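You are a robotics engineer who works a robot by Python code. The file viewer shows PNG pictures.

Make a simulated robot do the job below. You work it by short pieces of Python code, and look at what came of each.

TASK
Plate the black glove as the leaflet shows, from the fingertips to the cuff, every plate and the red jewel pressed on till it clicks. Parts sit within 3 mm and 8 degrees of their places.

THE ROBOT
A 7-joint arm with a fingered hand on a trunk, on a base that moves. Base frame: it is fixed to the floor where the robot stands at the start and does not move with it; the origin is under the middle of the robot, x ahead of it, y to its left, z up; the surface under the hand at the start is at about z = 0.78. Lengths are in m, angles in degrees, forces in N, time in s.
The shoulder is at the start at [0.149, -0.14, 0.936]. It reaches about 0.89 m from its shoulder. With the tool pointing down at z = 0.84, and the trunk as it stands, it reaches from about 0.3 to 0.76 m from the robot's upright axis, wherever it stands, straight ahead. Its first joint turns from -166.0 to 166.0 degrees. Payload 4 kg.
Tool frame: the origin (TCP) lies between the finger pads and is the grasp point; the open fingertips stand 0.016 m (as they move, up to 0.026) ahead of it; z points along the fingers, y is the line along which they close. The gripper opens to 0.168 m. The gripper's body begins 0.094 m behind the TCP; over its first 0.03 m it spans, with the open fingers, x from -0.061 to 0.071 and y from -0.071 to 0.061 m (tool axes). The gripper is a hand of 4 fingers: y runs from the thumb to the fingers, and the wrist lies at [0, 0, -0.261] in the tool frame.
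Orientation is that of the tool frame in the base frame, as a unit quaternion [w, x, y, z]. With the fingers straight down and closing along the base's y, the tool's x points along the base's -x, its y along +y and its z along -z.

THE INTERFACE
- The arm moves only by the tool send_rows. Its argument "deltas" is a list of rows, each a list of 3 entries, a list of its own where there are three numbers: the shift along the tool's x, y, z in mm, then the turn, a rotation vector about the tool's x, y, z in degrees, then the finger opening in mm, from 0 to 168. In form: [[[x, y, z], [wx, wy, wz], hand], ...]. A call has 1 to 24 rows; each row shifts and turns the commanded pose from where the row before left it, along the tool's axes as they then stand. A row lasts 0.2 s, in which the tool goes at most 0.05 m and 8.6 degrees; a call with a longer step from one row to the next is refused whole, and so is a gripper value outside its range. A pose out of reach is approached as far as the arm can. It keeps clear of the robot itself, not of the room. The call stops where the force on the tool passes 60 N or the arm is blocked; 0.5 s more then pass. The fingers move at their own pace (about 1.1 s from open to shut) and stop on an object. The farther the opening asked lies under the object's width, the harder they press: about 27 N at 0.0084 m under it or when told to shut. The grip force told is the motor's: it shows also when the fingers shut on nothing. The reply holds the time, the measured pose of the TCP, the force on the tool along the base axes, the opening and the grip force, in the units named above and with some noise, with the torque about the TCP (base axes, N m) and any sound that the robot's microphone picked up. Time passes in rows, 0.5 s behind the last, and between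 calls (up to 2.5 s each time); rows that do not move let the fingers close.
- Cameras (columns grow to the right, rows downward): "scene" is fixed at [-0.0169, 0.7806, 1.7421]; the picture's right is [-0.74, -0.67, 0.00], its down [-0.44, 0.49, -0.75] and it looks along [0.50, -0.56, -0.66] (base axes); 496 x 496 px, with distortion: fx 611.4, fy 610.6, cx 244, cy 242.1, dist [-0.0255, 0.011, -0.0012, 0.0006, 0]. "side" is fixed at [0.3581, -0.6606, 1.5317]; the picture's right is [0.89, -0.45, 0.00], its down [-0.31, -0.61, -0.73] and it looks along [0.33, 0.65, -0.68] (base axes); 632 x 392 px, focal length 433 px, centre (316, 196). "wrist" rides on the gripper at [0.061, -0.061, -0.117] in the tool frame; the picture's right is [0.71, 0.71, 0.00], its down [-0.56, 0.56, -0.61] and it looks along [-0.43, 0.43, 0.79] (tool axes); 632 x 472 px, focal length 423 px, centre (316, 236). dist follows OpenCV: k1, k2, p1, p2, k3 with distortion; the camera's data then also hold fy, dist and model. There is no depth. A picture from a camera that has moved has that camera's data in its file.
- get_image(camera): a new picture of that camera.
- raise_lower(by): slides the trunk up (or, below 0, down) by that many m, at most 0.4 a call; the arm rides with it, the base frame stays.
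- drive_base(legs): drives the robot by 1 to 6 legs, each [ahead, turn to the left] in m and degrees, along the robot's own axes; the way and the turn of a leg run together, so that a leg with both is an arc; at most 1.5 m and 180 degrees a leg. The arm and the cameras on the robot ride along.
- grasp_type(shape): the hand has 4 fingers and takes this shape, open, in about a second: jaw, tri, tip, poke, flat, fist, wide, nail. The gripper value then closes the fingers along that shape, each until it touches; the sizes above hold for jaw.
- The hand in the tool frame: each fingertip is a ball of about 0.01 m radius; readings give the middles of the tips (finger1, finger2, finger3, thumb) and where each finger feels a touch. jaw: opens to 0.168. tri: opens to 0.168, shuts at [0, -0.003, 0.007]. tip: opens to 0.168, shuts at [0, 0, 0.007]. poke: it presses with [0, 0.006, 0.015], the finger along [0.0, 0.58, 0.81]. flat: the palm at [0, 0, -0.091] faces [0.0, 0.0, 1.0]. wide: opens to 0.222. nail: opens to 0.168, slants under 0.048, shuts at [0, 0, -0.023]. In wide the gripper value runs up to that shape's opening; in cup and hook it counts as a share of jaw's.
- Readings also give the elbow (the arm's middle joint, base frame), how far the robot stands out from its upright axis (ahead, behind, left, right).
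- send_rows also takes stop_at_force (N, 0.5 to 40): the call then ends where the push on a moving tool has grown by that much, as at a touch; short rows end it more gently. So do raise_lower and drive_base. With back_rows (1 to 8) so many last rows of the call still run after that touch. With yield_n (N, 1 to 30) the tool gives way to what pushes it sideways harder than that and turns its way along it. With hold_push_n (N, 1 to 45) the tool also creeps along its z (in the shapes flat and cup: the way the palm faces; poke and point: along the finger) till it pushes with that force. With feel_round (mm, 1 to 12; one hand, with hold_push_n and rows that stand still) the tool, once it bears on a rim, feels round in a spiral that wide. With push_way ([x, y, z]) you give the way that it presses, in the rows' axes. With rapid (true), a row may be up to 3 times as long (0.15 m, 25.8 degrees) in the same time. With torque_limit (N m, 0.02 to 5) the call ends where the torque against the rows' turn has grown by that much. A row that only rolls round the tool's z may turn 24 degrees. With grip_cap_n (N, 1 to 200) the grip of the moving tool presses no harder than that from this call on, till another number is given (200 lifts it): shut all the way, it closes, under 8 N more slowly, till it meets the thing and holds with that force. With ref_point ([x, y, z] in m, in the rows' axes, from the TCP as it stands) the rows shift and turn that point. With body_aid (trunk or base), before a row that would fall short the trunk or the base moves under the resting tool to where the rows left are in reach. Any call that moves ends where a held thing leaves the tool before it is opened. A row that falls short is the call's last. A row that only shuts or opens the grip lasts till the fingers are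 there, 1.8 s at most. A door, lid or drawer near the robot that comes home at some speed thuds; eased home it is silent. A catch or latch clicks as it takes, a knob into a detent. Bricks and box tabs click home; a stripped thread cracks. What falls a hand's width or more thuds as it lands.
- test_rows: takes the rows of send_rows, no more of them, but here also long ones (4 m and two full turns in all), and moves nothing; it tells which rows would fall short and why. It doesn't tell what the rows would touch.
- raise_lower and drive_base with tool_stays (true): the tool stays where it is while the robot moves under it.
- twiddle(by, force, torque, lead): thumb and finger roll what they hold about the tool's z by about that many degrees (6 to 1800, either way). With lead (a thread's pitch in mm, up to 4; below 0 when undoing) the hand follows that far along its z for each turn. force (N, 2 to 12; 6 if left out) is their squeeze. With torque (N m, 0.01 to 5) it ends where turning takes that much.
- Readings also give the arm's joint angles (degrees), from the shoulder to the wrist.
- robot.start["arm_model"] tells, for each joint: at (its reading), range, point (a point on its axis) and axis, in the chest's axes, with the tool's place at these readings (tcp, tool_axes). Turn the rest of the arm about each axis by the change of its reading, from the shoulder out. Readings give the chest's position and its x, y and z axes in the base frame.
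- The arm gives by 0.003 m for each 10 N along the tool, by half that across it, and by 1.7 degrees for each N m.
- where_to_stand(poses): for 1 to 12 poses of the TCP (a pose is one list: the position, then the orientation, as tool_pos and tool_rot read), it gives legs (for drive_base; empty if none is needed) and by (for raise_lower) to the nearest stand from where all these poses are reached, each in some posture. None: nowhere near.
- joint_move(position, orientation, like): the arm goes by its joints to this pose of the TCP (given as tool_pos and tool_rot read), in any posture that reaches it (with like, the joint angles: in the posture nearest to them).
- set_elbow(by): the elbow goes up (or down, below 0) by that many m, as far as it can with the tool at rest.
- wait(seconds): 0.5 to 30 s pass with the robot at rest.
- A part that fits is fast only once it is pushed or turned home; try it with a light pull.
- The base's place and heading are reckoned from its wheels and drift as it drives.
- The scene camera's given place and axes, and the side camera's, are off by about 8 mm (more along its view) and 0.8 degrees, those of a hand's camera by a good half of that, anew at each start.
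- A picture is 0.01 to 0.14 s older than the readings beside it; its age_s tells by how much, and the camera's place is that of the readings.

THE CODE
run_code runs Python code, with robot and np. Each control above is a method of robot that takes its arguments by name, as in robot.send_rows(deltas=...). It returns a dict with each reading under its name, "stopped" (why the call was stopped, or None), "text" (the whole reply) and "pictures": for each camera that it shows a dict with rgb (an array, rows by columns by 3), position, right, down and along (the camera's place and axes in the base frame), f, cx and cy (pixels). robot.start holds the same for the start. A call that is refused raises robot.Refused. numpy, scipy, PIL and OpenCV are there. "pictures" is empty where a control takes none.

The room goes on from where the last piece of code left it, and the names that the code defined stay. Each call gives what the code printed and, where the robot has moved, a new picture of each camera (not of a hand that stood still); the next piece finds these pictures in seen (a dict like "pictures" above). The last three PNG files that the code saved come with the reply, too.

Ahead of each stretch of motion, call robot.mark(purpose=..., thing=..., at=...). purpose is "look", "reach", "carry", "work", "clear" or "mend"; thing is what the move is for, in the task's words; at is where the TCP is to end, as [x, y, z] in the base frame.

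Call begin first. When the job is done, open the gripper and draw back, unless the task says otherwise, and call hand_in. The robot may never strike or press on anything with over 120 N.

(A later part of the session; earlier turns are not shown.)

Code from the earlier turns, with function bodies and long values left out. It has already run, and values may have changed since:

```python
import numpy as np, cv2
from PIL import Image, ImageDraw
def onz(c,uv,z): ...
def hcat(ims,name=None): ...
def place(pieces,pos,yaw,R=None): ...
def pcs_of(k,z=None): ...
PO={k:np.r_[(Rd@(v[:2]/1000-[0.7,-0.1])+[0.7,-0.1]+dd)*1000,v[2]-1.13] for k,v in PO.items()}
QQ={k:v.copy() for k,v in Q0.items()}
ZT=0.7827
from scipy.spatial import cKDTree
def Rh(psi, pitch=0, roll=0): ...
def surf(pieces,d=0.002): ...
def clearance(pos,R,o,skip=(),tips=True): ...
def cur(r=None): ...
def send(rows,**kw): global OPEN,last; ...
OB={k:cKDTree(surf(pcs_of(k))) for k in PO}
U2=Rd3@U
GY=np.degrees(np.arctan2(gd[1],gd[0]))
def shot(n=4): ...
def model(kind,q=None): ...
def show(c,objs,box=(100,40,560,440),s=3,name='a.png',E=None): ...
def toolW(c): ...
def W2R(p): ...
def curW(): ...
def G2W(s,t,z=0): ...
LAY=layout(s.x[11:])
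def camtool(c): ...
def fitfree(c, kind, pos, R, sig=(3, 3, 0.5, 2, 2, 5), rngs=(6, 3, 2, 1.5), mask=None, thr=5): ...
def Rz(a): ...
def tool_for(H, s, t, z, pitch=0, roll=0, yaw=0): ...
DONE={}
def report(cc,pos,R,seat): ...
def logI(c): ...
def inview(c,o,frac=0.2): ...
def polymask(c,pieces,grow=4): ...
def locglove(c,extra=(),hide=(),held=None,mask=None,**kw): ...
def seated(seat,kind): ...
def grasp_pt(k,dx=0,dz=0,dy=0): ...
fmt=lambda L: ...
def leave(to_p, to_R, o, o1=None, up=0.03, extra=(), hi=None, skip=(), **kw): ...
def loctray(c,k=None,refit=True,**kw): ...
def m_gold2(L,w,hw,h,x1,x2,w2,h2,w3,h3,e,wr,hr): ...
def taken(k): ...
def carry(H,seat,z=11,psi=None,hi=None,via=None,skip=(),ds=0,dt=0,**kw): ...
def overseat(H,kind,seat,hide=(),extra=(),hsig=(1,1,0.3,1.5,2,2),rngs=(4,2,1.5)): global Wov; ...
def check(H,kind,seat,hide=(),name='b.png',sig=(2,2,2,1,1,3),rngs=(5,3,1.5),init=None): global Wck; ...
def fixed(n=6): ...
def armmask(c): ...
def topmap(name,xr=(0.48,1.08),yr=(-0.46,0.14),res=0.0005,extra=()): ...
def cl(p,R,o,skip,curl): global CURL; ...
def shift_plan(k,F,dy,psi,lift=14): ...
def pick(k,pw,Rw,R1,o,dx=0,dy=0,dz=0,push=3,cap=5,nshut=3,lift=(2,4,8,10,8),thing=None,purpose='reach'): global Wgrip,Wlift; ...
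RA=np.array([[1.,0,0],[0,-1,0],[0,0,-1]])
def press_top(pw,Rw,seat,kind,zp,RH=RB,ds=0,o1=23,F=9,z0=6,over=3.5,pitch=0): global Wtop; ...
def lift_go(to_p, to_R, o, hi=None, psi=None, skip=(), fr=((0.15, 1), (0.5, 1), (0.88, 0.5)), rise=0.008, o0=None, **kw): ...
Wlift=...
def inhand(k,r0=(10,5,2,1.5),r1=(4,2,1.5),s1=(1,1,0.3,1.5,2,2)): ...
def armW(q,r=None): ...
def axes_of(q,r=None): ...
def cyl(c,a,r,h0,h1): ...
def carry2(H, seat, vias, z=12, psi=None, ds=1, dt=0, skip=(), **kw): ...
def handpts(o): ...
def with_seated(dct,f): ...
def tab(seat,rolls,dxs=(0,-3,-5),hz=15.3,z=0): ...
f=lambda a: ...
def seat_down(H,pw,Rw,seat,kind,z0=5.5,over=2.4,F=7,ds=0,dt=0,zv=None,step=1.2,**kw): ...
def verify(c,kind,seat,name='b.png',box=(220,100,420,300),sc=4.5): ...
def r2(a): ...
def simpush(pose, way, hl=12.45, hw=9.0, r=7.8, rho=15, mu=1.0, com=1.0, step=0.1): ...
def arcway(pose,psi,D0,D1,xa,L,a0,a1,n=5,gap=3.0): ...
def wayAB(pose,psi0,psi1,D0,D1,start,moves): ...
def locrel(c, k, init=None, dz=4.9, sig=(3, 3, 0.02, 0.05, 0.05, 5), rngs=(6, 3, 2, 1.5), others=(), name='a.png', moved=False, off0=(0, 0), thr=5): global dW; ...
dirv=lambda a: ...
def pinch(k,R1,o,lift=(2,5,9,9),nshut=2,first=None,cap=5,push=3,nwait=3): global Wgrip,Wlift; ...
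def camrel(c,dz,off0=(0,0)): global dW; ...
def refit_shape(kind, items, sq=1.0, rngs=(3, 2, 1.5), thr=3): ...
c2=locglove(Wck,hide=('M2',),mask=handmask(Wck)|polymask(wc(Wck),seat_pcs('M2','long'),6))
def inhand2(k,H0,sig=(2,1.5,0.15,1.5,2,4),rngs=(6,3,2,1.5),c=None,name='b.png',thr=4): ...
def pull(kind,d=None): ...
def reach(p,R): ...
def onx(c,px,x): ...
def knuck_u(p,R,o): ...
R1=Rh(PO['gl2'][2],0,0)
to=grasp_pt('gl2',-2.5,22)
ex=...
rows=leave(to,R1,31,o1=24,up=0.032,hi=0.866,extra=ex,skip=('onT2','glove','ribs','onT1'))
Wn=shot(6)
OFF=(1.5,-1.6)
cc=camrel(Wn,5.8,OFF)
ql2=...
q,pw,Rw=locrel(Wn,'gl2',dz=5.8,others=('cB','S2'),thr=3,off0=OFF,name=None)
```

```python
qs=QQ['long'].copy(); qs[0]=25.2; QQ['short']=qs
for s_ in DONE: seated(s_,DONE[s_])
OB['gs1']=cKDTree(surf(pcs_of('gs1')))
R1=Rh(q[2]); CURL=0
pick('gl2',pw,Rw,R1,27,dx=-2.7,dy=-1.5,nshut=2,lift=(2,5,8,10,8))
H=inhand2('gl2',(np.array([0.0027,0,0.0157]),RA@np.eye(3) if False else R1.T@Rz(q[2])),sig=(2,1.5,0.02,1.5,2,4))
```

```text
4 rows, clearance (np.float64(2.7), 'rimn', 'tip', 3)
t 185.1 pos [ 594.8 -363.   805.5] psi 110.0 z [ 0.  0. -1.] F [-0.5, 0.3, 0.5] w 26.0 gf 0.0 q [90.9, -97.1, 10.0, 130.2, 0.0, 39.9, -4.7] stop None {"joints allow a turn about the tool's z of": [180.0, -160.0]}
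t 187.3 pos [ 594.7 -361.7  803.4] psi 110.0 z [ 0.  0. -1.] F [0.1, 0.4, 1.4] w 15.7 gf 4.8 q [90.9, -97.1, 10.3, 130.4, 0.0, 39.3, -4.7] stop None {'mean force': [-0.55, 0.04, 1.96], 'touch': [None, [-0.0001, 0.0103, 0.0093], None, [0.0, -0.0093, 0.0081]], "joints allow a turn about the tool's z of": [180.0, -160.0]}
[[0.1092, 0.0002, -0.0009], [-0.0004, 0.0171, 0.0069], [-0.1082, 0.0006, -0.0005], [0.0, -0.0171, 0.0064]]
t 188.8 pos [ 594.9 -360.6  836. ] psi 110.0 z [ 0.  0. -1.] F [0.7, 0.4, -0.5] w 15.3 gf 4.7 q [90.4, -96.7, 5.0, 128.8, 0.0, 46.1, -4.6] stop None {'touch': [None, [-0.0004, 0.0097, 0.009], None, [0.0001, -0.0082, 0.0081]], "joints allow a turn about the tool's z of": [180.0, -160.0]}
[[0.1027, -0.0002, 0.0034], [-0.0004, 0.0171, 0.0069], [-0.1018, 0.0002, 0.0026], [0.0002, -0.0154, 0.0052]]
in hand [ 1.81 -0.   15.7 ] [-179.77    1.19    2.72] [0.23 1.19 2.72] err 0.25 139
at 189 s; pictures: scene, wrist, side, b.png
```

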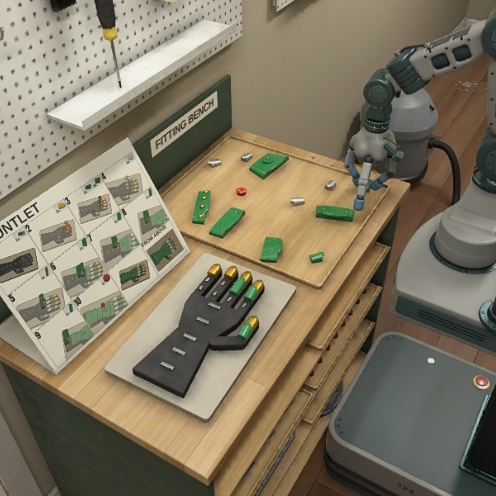

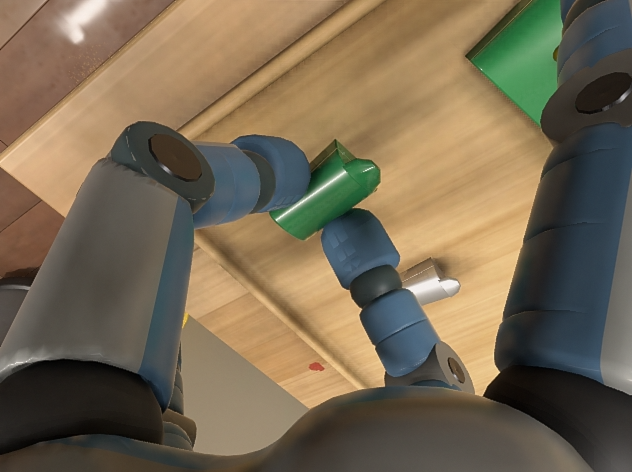

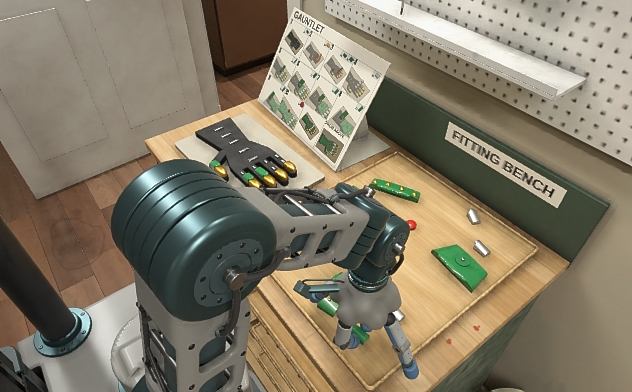

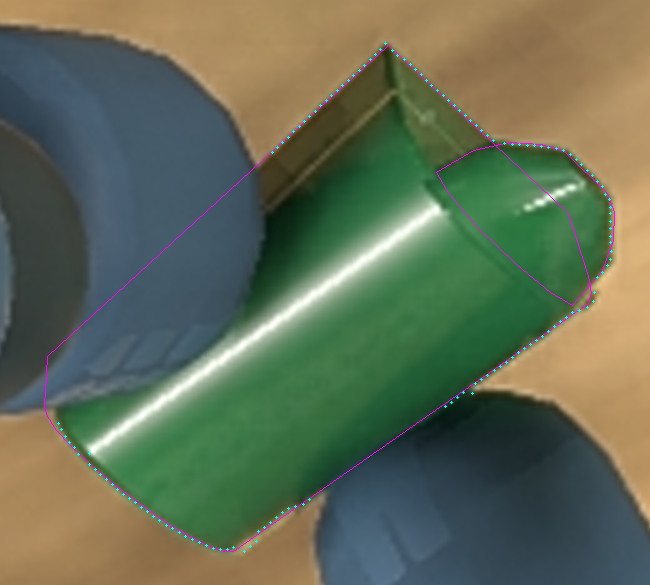

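```python
taken('gl2'); CURL=2
for roll in(0,-3,-5,-7): print(roll,[fmt(clearance(*tool_for(H,*LAY['R2'],z,roll=roll),15.5,skip=('glove','ribs')))[:2] for z in(0,2.5)])
rows,p1=carry2(H,'R2',[(0.598,-0.335,0.850,0.04),(0.615,-0.15,0.864,0.42),(0.635,0.03,0.868,0.83)],z=17,ds=-0.5,roll=-4,psi=282)
```

```text
0 [[(-3.5, 'onM2', 'tip'), (0.8, 'onP1', 'tip')], [(-2.5, 'onM2', 'tip'), (1.4, 'onP1', 'tip')]]
-3 [[(-2.5, 'onM2', 'tip'), (0.2, 'onP1', 'tip')], [(-1.5, 'onM2', 'tip'), (0.8, 'onP1', 'tip')]]
-5 [[(-1.9, 'onM2', 'tip'), (-0.2, 'onP1', 'tip')], [(-0.8, 'onM2', 'tip'), (0.5, 'onP1', 'tip')]]
-7 [[(-1.2, 'onM2', 'tip'), (-0.6, 'onP1', 'tip')], [(-0.0, 'onM2', 'tip'), (0.2, 'onP1', 'tip')]]
24 rows, clearance (np.float64(8.5), 'onP1', 'tip', 23)
every row is in reach
at 189 s; pictures: scene, wrist, side
```

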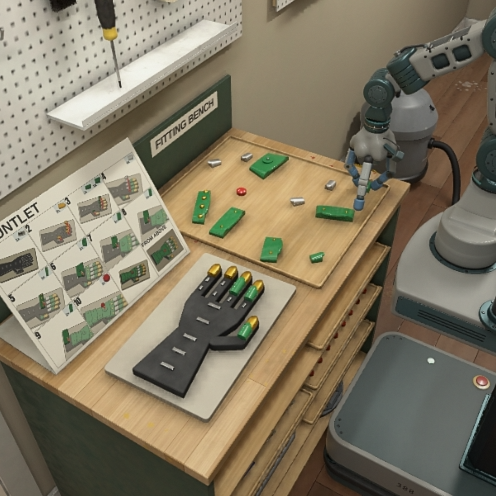

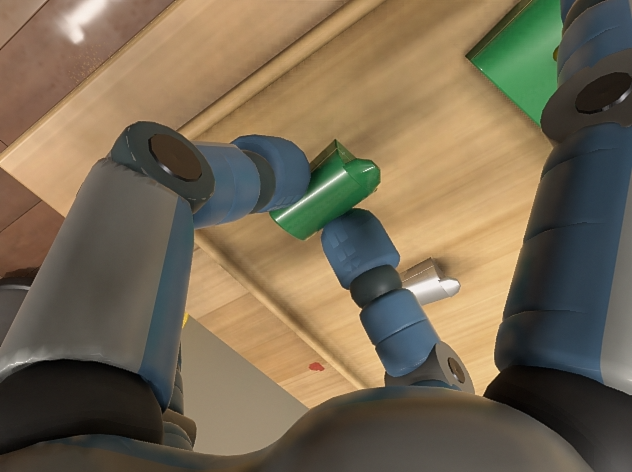

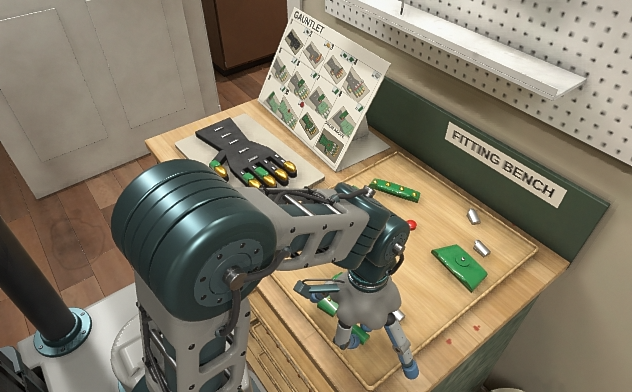

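```python
rows,p1=carry2(H,'R2',[(0.598,-0.335,0.850,0.04),(0.615,-0.15,0.864,0.42),(0.635,0.03,0.868,0.83)],z=17,ds=-0.5,roll=-2.5,psi=282)
robot.mark(purpose='carry',thing='long green finger plate',at=W2R(p1).tolist())
send(rows)
H,pw,Rw=overseat(H,'long','R2',hsig=(1,1,0.02,1.5,2,2))
```

```text
24 rows, clearance (np.float64(8.2), 'onM2', 'tip', 23)
every row is in reach
t 194.1 pos [649.8 129.6 849. ] psi 281.5 z [-0.081 -0.042 -0.996] F [0.3, 1.0, -0.7] w 16.4 gf 5.1 q [19.7, -72.7, 46.0, 62.9, -11.9, 75.1, -117.9] stop None {'touch': [None, [0.0001, 0.0102, 0.0092], None, [0.0008, -0.0095, 0.0083]], "joints allow a turn about the tool's z of": [300.0, -110.0]}
in hand moved [-0.29 -0.05  0.    0.15  1.62  0.22] 0.7 [ 1.51  0.05 15.69]
located: shift [ 2.53  0.06 -0.39] [-0.01  0.08 -0.  ] n 671 med 0.84
R2 s,t,z [ 1.18  2.72 16.24] yaw,pitch,roll [-0.06  1.55 -2.28]
dW [-0.9  1.   4.9]
at 194 s; pictures: scene, wrist, side, b.png
```

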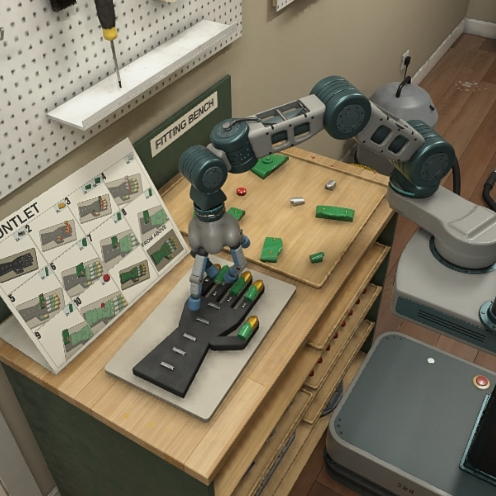

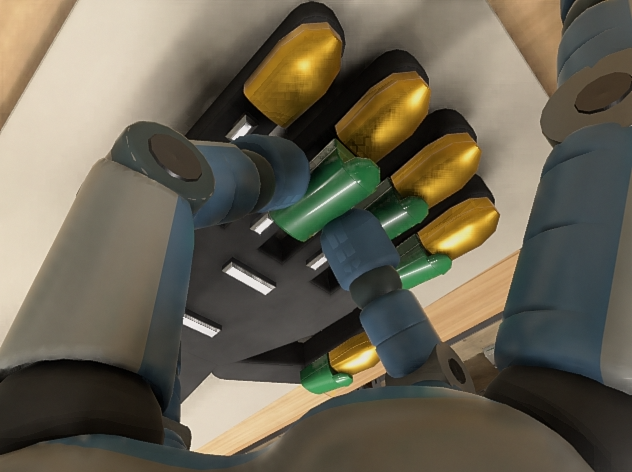

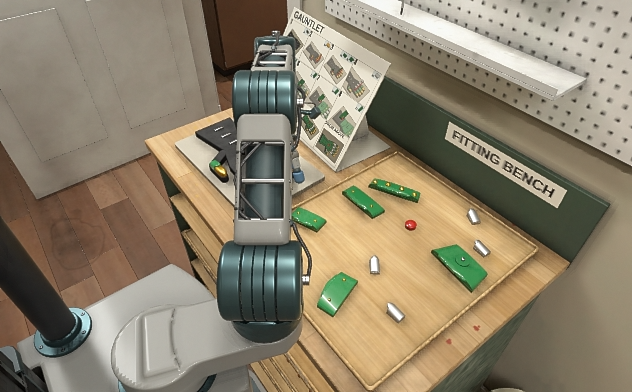

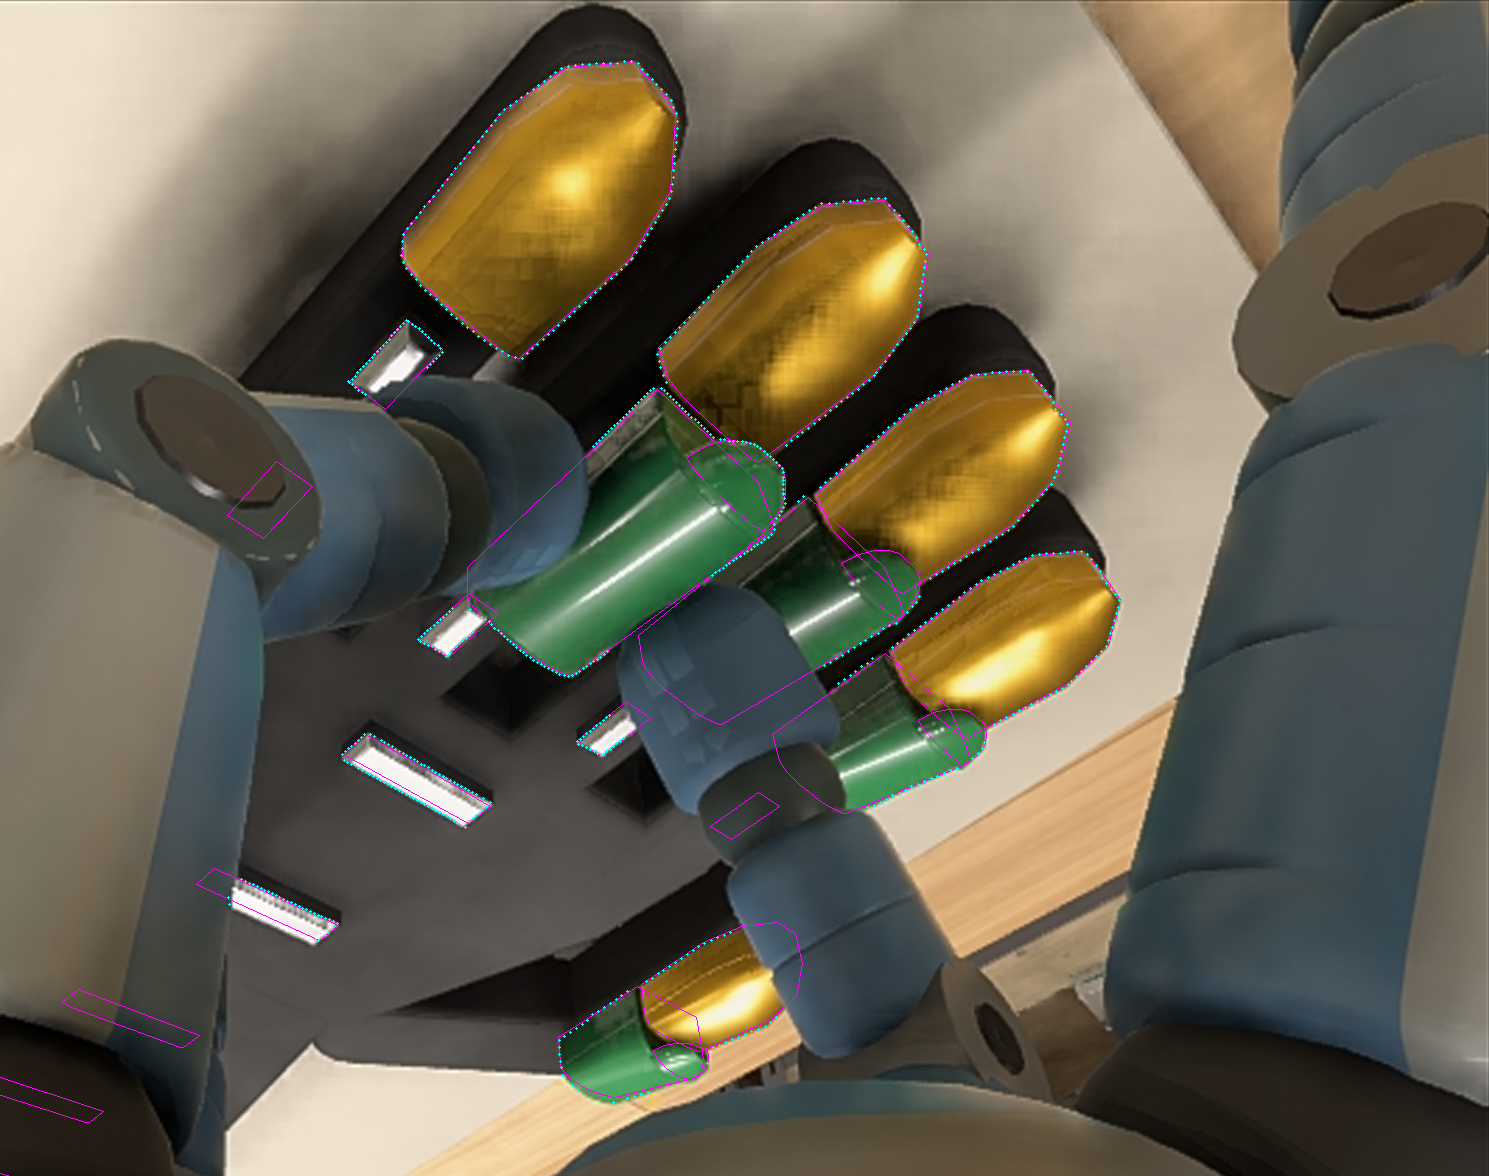

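```python
Ha=inhand2('long',H,sig=(2,2,2,3,3,3),c=Wov,name='t.png',rngs=(4,2,1.5)); i1=Image.open('t.png').copy()
Hb=inhand2('long',H,sig=(2,2,0.02,3,3,3),c=Wlift,name='t.png',rngs=(4,2,1.5)); i2=Image.open('t.png').copy()
Hc=inhand2('long',Hb,sig=(2,2,2,3,3,3),c=Wlift,name=None,rngs=(4,2,1.5))
hcat([i1,i2],'a.png')
```

```text
in hand [ 4.17 -1.99 10.92] [-178.6    -1.22   -1.62] [ 1.4  -1.22 -1.62] err 0.23 130
in hand [ 1.79 -0.04 15.7 ] [-179.87    1.28    2.9 ] [0.13 1.28 2.9 ] err 0.26 138
in hand [ 1.99 -0.22 15.29] [-179.76    0.97    2.72] [0.24 0.97 2.72] err 0.2 137
at 194 s; pictures: t.png, a.png
```

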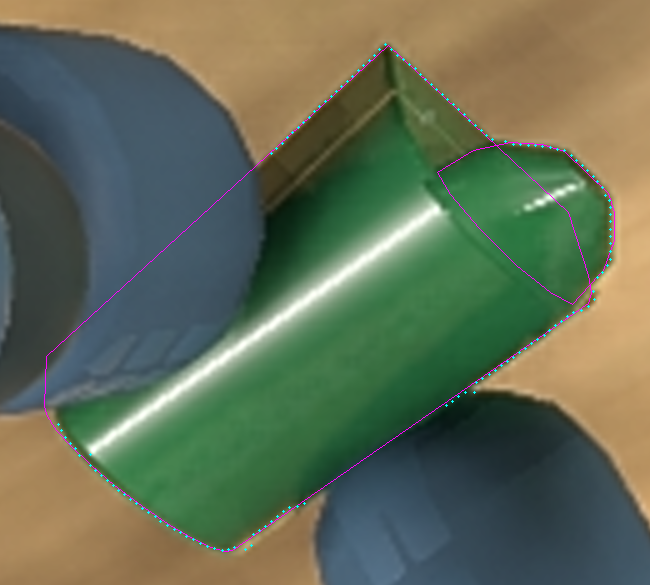

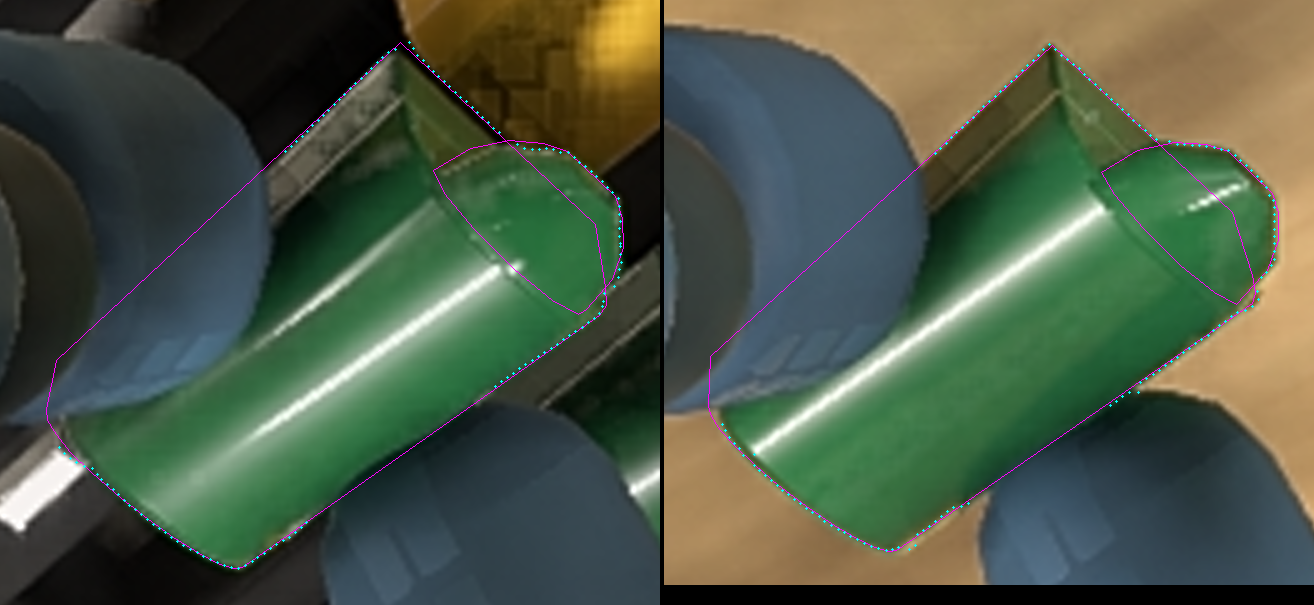

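```python
H=((Hb[0]+Hc[0])/2,Hb[1]); report(None,pw+Rw@H[0],Rw@H[1],'R2')
ok=seat_down(H,pw,Rw,'R2','long',zv=13,ds=-0.2,roll=-2,over=2.2); print(ok)
if ok: pull('long')
Wck=shot(4); verify(Wck,'long','R2')
```

```text
R2 s,t,z [ 1.56  2.91 16.43] yaw,pitch,roll [-0.33  0.01 -2.26]
4 rows, clearance (np.float64(-1.7), 'onM2', 'tip', 3)
t 196.6 pos [647.4 129.8 833.4] psi 281.8 z [-0.08  -0.041 -0.996] F [2.2, 0.6, 5.2] w 16.5 gf 4.7 q [20.6, -74.4, 47.3, 63.9, -10.1, 72.7, -119.4] stop None {'touch': [None, [0.0001, 0.0156, 0.0085], None, [-0.0004, -0.0101, 0.0083]], "joints allow a turn about the tool's z of": [300.0, -120.0], 'heard': 'snap'}
True
t 197.5 pos [647.2 130.4 836.5] psi 282.0 z [-0.081 -0.043 -0.996] F [1.9, 0.8, -1.0] w 16.0 gf 4.8 q [20.5, -74.2, 47.0, 63.9, -10.4, 73.0, -119.2] stop None {'mean force': [0.93, 1.29, -0.54], 'touch': [None, [-0.0003, 0.0093, 0.0091], None, [-0.0002, -0.0099, 0.009]], "joints allow a turn about the tool's z of": [300.0, -120.0]}
located: shift [ 1.63 -0.48 -0.33] [0.11 0.15 0.09] n 693 med 0.84
R2 s,t,z [-0.34 -0.3   0.  ] yaw,pitch,roll [ 1.01  0.   -0.  ]
err 0.71 97
at 198 s; pictures: scene, wrist, side, b.png
```

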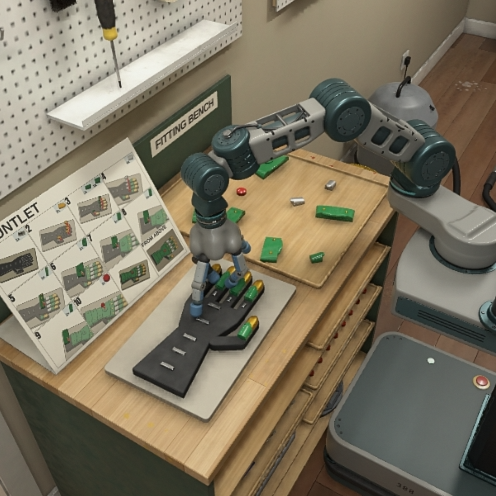

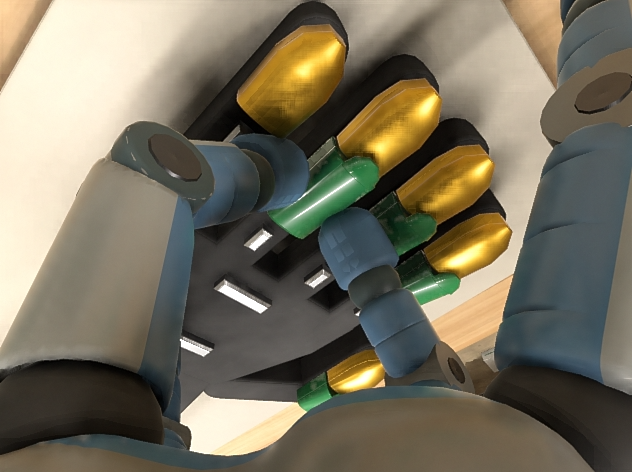

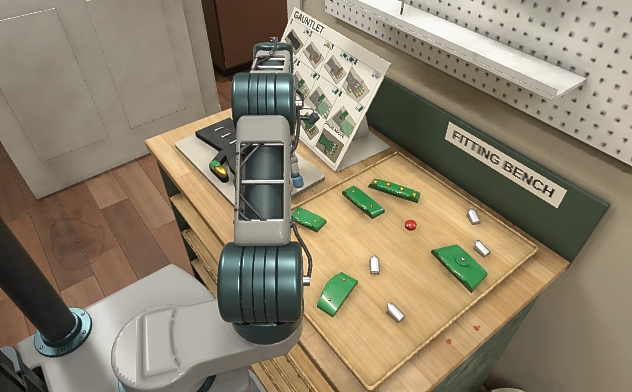

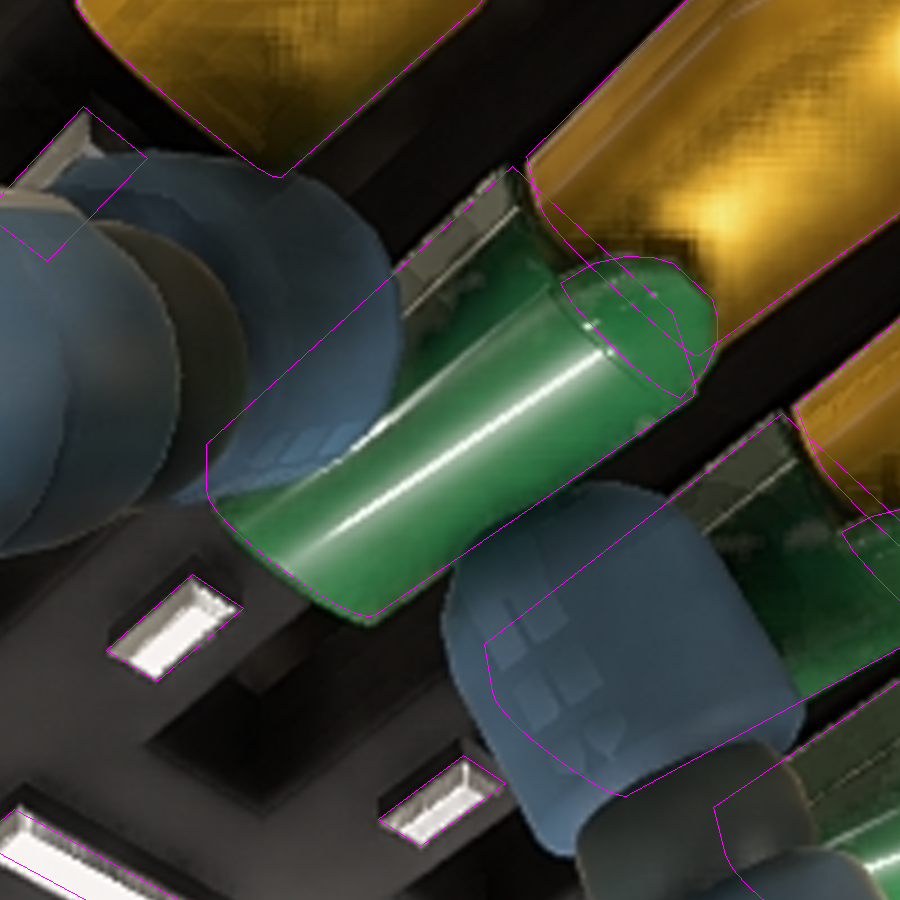

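```python
seated('R2','long'); CURL=0
R1=Rh(PO['gs1'][2]+360,0,1.5); to=grasp_pt('gs1',-0.5,22)
for o,cu,dz in((31,0,0),(17,1,0),(17,2,6)):
    CURL=cu; print(fmt(clearance(grasp_pt('gs1',-0.5,dz),R1,o,skip=('gs1',)))[:3])
CURL=0; p0=curW()[0]
ex=[(np.r_[(p0*0.5+to*0.5)[:2],0.864],Rh(256),31),(np.r_[(p0*0.2+to*0.8)[:2],0.852],Rh(241),31),(np.r_[(p0*0.04+to*0.96)[:2],0.835],R1,31)]
rows=leave(to,R1,31,o1=21,up=0.03,hi=0.864,extra=ex,skip=('onR2','glove','ribs','onM2','onP1'))
robot.mark(purpose='reach',thing='short green finger plate',at=W2R(to).tolist())
send(rows)
Wn=shot(6); q,pw,Rw=locrel(Wn,'gs1',dz=5.4,others=('cA',),thr=3)
```

```text
[(14.4, 'rim', 'idle'), (15.0, 'rimn', 'tip'), (18.6, 'tray', 'finger')]
[(5.7, 'rim', 'idle'), (11.2, 'tray', 'idle'), (11.9, 'cA', 'idle')]
[(4.1, 'rim', 'idle'), (7.0, 'cA', 'idle'), (9.2, 'tray', 'idle')]
10 rows, clearance (np.float64(16.0), 'gs1', 'tip', 9)
every row is in reach
t 200.7 pos [556.3 -90.6 824.7] psi 233.4 z [-0.018  0.022 -1.   ] F [-1.0, -0.4, 0.5] w 31.5 gf 0.0 q [64.3, -115.5, 20.0, 111.8, -2.1, 47.6, -81.5] stop None {"joints allow a turn about the tool's z of": [260.0, -90.0]}
gs1 [ 555.3  -89.2 -127.5] diff [-1.4  1.  -0.9] err 0.37 123
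cA [ 651.8  -46.7 -150.9] diff [-2.9  0.1  0. ] err 0.05 45
tool [555.3 -90.9 818.5] 233.2 [-0.018  0.022 -1.   ]
at 201 s; pictures: scene, wrist, side, a.png
```

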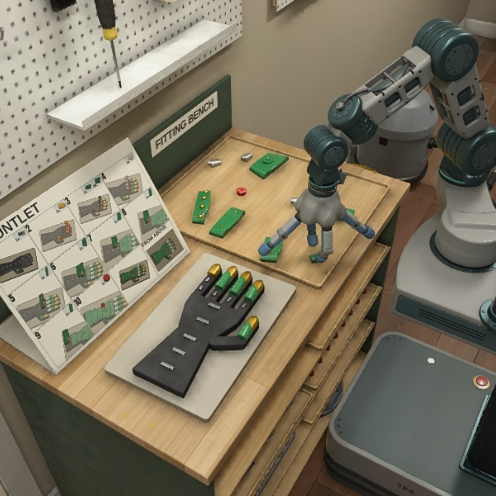

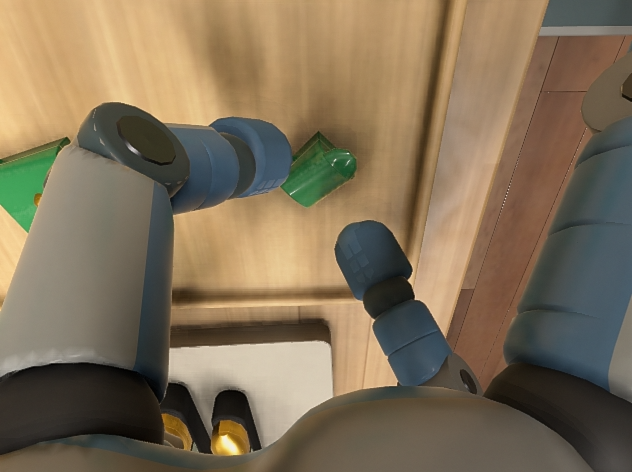

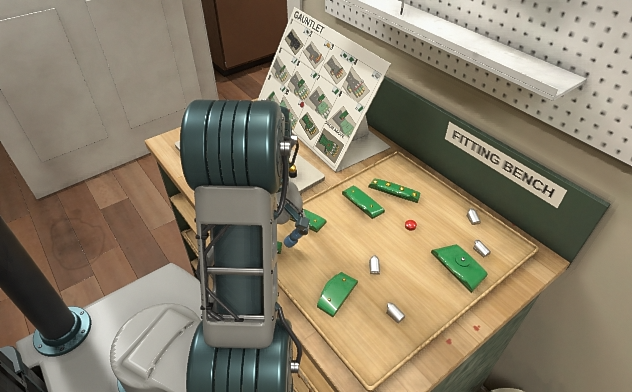

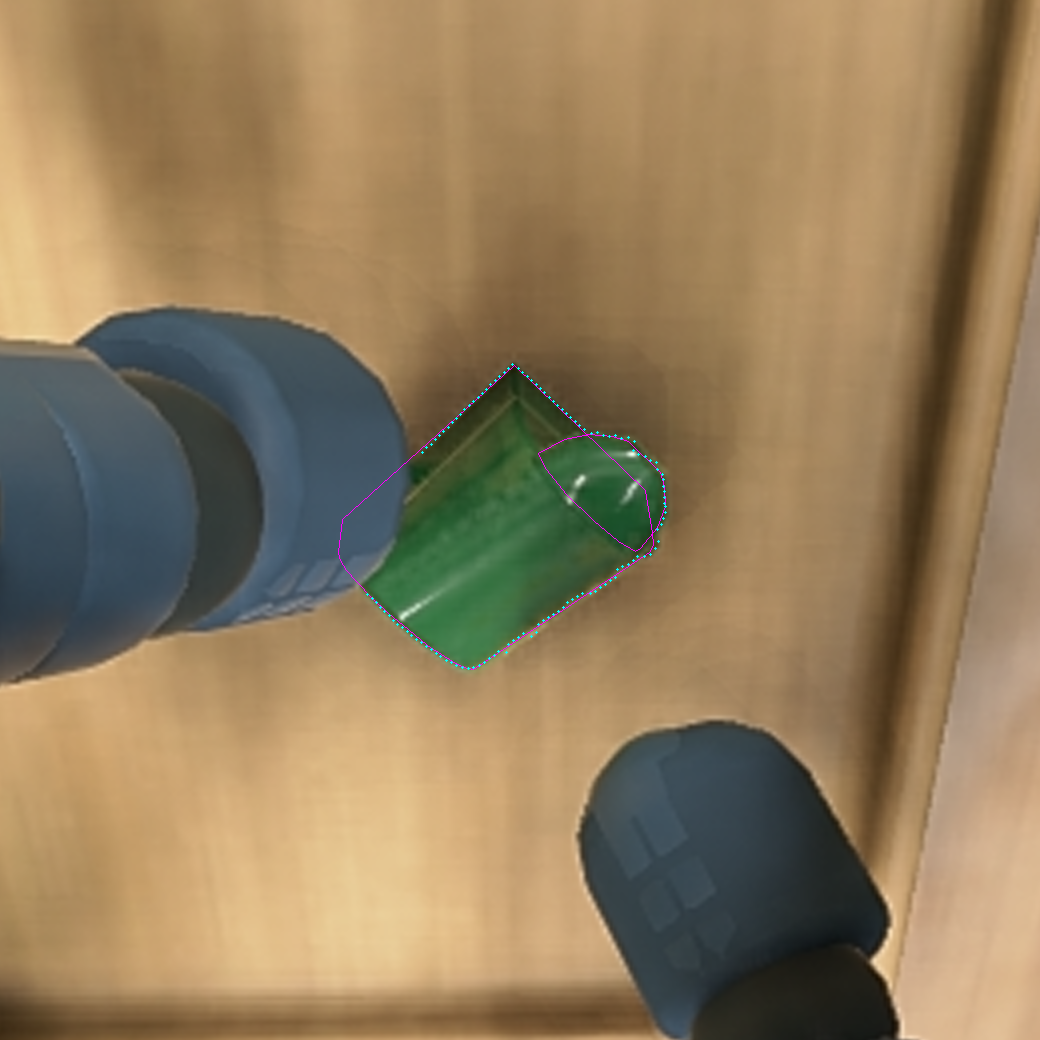

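```python
off=np.array([1.6,-0.8]); PO['gs1']=q+np.r_[off,0]; pw=pw+np.r_[off,0]/1000
R1=Rh(q[2]+360+0.5,-1.0,1.5); CURL=0
pick('gs1',pw,Rw,R1,31,dx=-0.5,dz=0.5,nshut=2,lift=(2,5,8,10,8))
H=inhand2('gs1',(np.array([0.0005,0,0.0159]),R1.T@Rz(q[2])),sig=(2,1.5,0.02,1.5,2,4))
taken('gs1'); CURL=2
for roll in(0,-2,-3,-5): print(roll,[fmt(clearance(*tool_for(H,*LAY['P2'],z,roll=roll),17,skip=('glove','ribs')))[:2] for z in(0,2.5)])
```

```text
4 rows, clearance (np.float64(16.0), 'rimn', 'tip', 3)
t 201.9 pos [556.6 -88.8 804.1] psi 233.2 z [-0.013  0.025 -1.   ] F [-0.2, -0.3, -0.5] w 31.5 gf 0.1 q [64.0, -115.7, 22.3, 113.0, -1.7, 43.8, -81.4] stop None {"joints allow a turn about the tool's z of": [260.0, -90.0]}
t 204.9 pos [556.4 -88.2 802.9] psi 233.2 z [-0.009  0.027 -1.   ] F [-0.1, -0.4, 2.7] w 17.6 gf 5.0 q [64.0, -115.7, 22.4, 113.2, -1.7, 43.3, -81.3] stop None {'mean force': [0.38, -0.38, 2.26], 'touch': [None, [0.0008, 0.0114, 0.0086], [-0.1039, 0.002, 0.0113], [0.001, -0.0103, 0.0098]], "joints allow a turn about the tool's z of": [260.0, -90.0]}
[[0.1048, 0.0005, 0.0012], [0.0002, 0.0181, 0.0054], [-0.1028, 0.0005, 0.0026], [0.0004, -0.0162, 0.0065]]
t 206.4 pos [557.1 -87.3 836.1] psi 233.2 z [-0.011  0.026 -1.   ] F [0.4, 0.9, 0.8] w 17.5 gf 4.9 q [63.1, -114.9, 18.0, 112.1, -1.9, 48.8, -81.0] stop None {'touch': [None, [0.0006, 0.0112, 0.0089], None, [0.0006, -0.0081, 0.0082]], "joints allow a turn about the tool's z of": [260.0, -90.0]}
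[[0.1024, 0.0004, 0.0018], [0.0002, 0.0181, 0.0054], [-0.1021, -0.0002, 0.0024], [0.0004, -0.0162, 0.0065]]
in hand [ 0.05  0.97 15.93] [179.1    0.89   2.78] [-0.9   0.89  2.78] err 0.29 94
0 [[(-3.1, 'onR2', 'tip'), (5.1, 'onP1', 'tip')], [(-2.0, 'onR2', 'tip'), (5.9, 'onP1', 'tip')]]
-2 [[(-2.5, 'onR2', 'tip'), (5.0, 'onP1', 'tip')], [(-1.2, 'onR2', 'tip'), (5.9, 'onP1', 'tip')]]
-3 [[(-2.1, 'onR2', 'tip'), (5.0, 'onP1', 'tip')], [(-0.9, 'onR2', 'tip'), (5.9, 'onP1', 'tip')]]
-5 [[(-1.4, 'onR2', 'tip'), (5.0, 'onP1', 'tip')], [(-0.1, 'onR2', 'tip'), (6.0, 'onP1', 'tip')]]
at 206 s; pictures: scene, wrist, side, b.png
```

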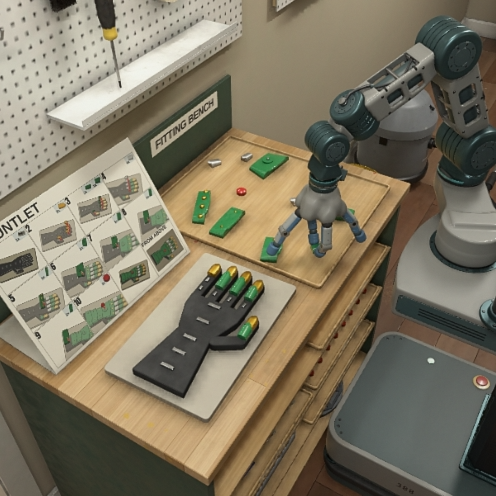

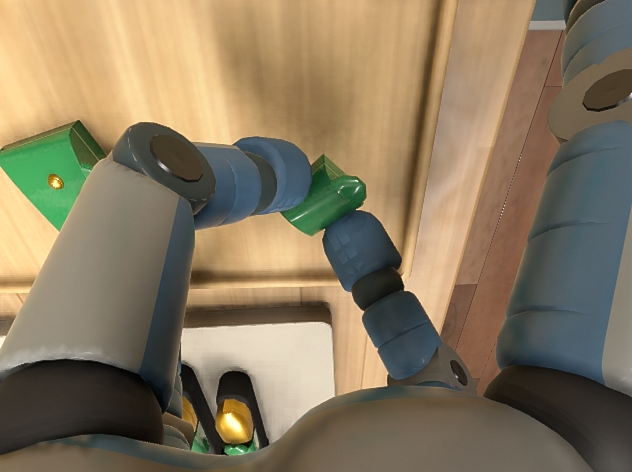

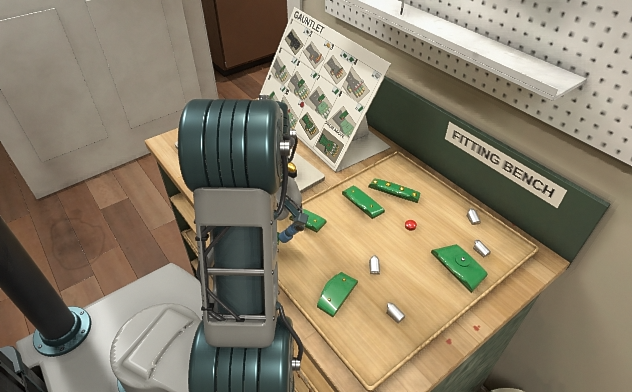

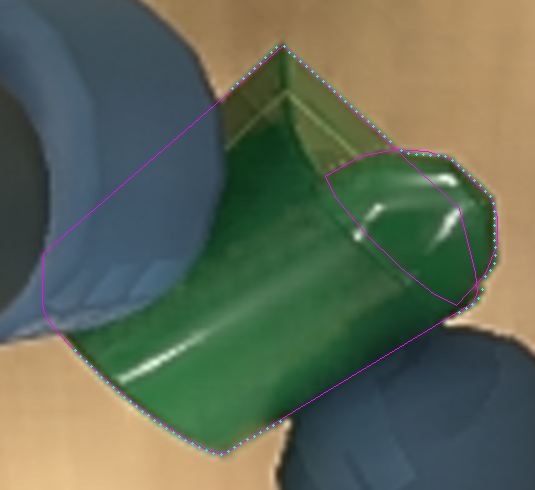

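```python
def overseat(H,kind,seat,hide=(),extra=(),hsig=(0.5,0.5,0.02,0.7,1,1),rngs=(2,1.5),keep=False):
    global Wov,c2
    Wov=shot(6); ct=camtool(Wov); a,b,E,p,e=fitfree(ct,kind,*H,sig=hsig,rngs=rngs); print('in hand moved',p.round(2),round(e,2),(a*1000).round(2))
    if not keep and e<0.4: H=(a,b)
    a,b=H
    c2=locglove(Wov,hide=(seat,)+tuple(hide),held=place(model(kind),a,0,b),extra=extra); pw,Rw=toolW(c2); report(c2,pw+Rw@a,Rw@b,seat); print('dW',((cur()[0]-pw)*1000).round(1))
    show(c2,c2['objs']+[place(model(kind),pw+Rw@a,0,Rw@b)],(100,0,560,420),2.8,'b.png',c2['E']+[E]); return H,pw,Rw
p0=curW()[0]; pt=G2W(*LAY['P2']); f=lambda a:(p0*(1-a)+pt*a)[:2]
rows,p1=carry2(H,'P2',[(*f(0.08),0.852,0.08),(*f(0.35),0.866,0.45),(*f(0.7),0.868,0.85)],z=17,ds=-0.5,roll=-2,psi=282)
robot.mark(purpose='carry',thing='short green finger plate',at=W2R(p1).tolist())
send(rows)
H,pw,Rw=overseat(H,'short','P2')
```

```text
11 rows, clearance (np.float64(9.1), 'onR2', 'tip', 10)
every row is in reach
t 209.0 pos [681.1 140.8 849.6] psi 282.7 z [-0.079 -0.034 -0.996] F [-0.1, -0.3, -0.4] w 17.5 gf 5.3 q [15.9, -65.8, 50.3, 56.0, -12.9, 77.4, -121.2] stop None {'touch': [None, [-0.0004, 0.0113, 0.009], None, [0.0006, -0.0083, 0.0079]], "joints allow a turn about the tool's z of": [310.0, -110.0]}
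in hand moved [-0.04 -0.31  0.   -0.33  0.93 -0.73] 0.62 [ 0.    1.28 15.95]
located: shift [ 1.59 -0.62 -1.25] [0.08 0.06 0.04] n 615 med 0.87
P2 s,t,z [ 0.4   0.95 15.47] yaw,pitch,roll [-0.16 -0.06 -2.07]
dW [-2.1  0.6  6. ]
at 209 s; pictures: scene, wrist, side, b.png
```

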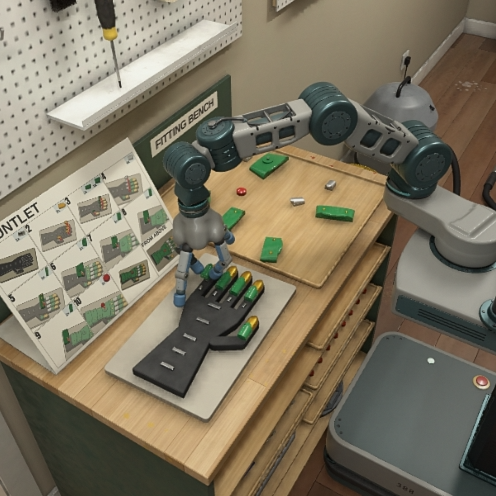

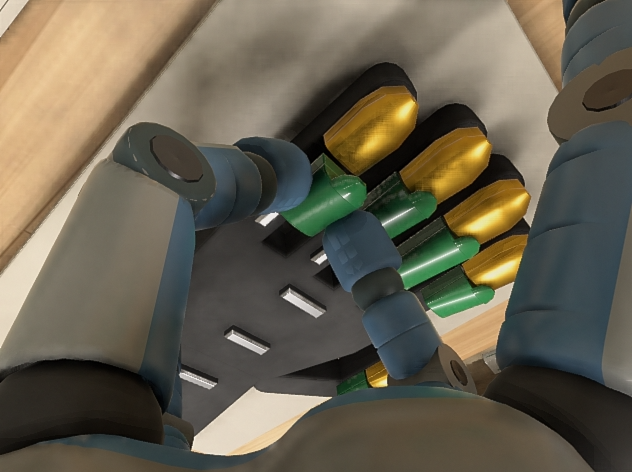

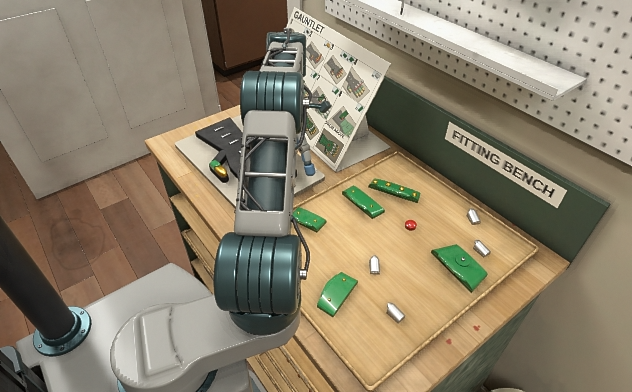

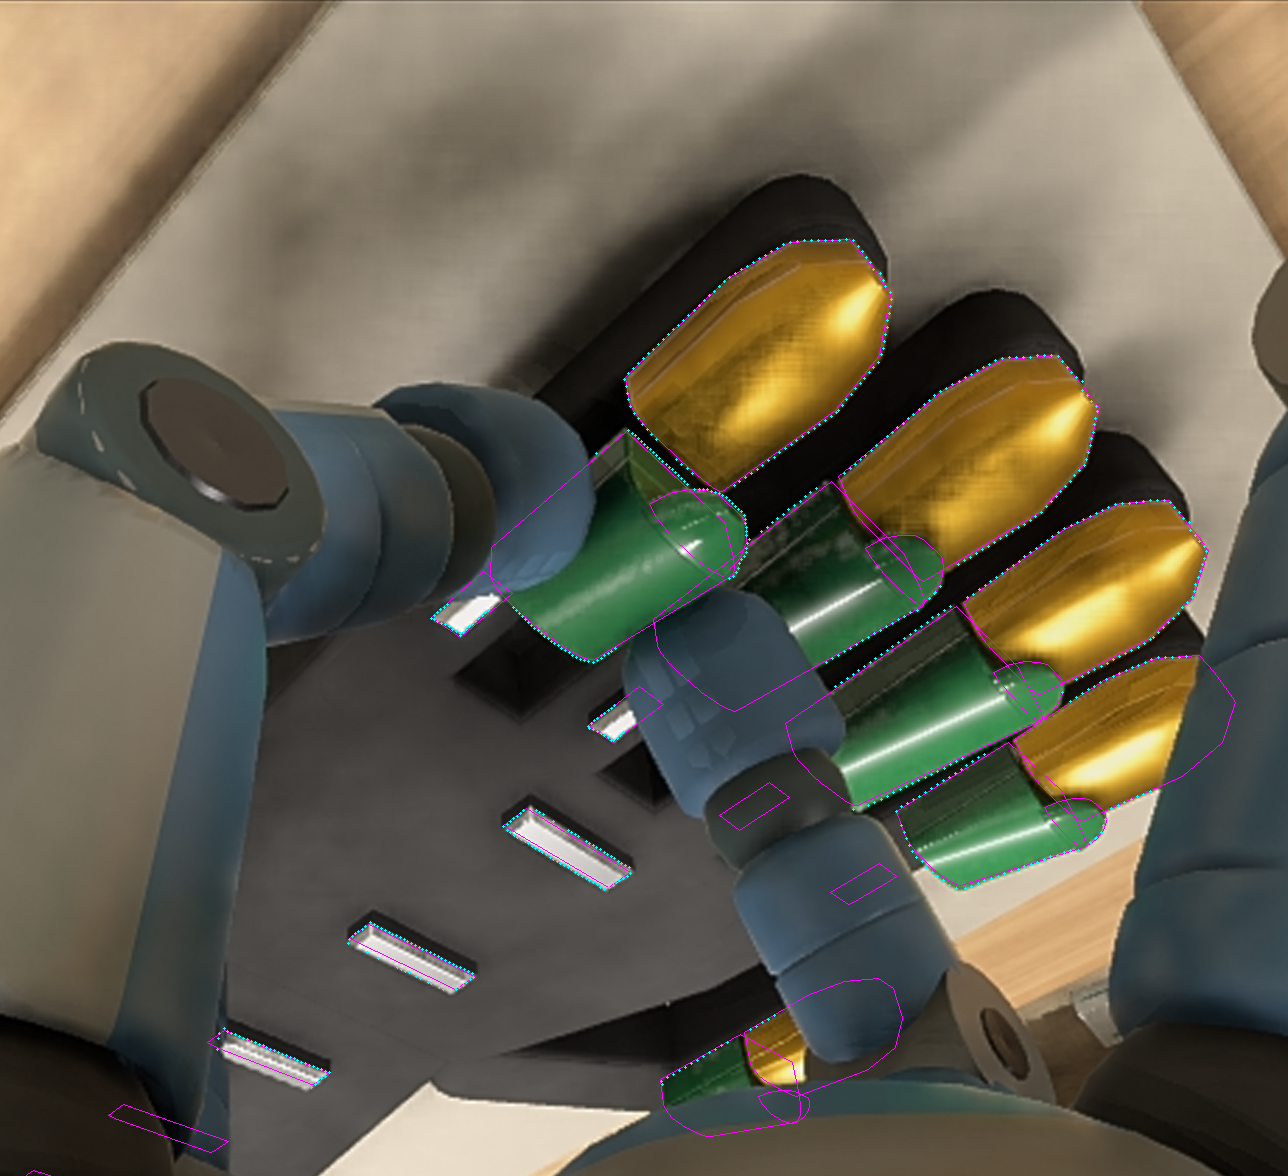

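```python
ok=seat_down(H,pw,Rw,'P2','short',zv=12.5,ds=-0.2,roll=-2,over=2.2); print(ok)
if ok: pull('short')
Wck=shot(4); verify(Wck,'short','P2')
```

```text
4 rows, clearance (np.float64(-0.3), 'onR2', 'tip', 3)
t 211.0 pos [680.8 142.2 841.6] psi 283.1 z [-0.075 -0.033 -0.997] F [-1.8, 1.8, 2.6] w 16.3 gf 5.1 q [16.6, -67.0, 51.0, 56.4, -11.6, 76.2, -122.5] stop stopped in row 8: the force on the tool changed by as much as was asked; the commanded pose now lies on the row's line, as far along as the tool got {'touch': [None, [0.0014, 0.0106, 0.0077], None, [0.0011, -0.009, 0.0081]], "joints allow a turn about the tool's z of": [310.0, -110.0], 'stopped in row 8': "the force on the tool changed by as much as was asked; the commanded pose now lies on the row's line, as far along as the tool got"}
False
located: shift [ 0.22  1.25 -1.5 ] [-0.31  0.23  0.27] n 570 med 0.61
P2 s,t,z [-0.42 -0.28  0.  ] yaw,pitch,roll [-0.4 -0.  -0. ]
err 0.53 15
at 211 s; pictures: scene, wrist, side, b.png
```

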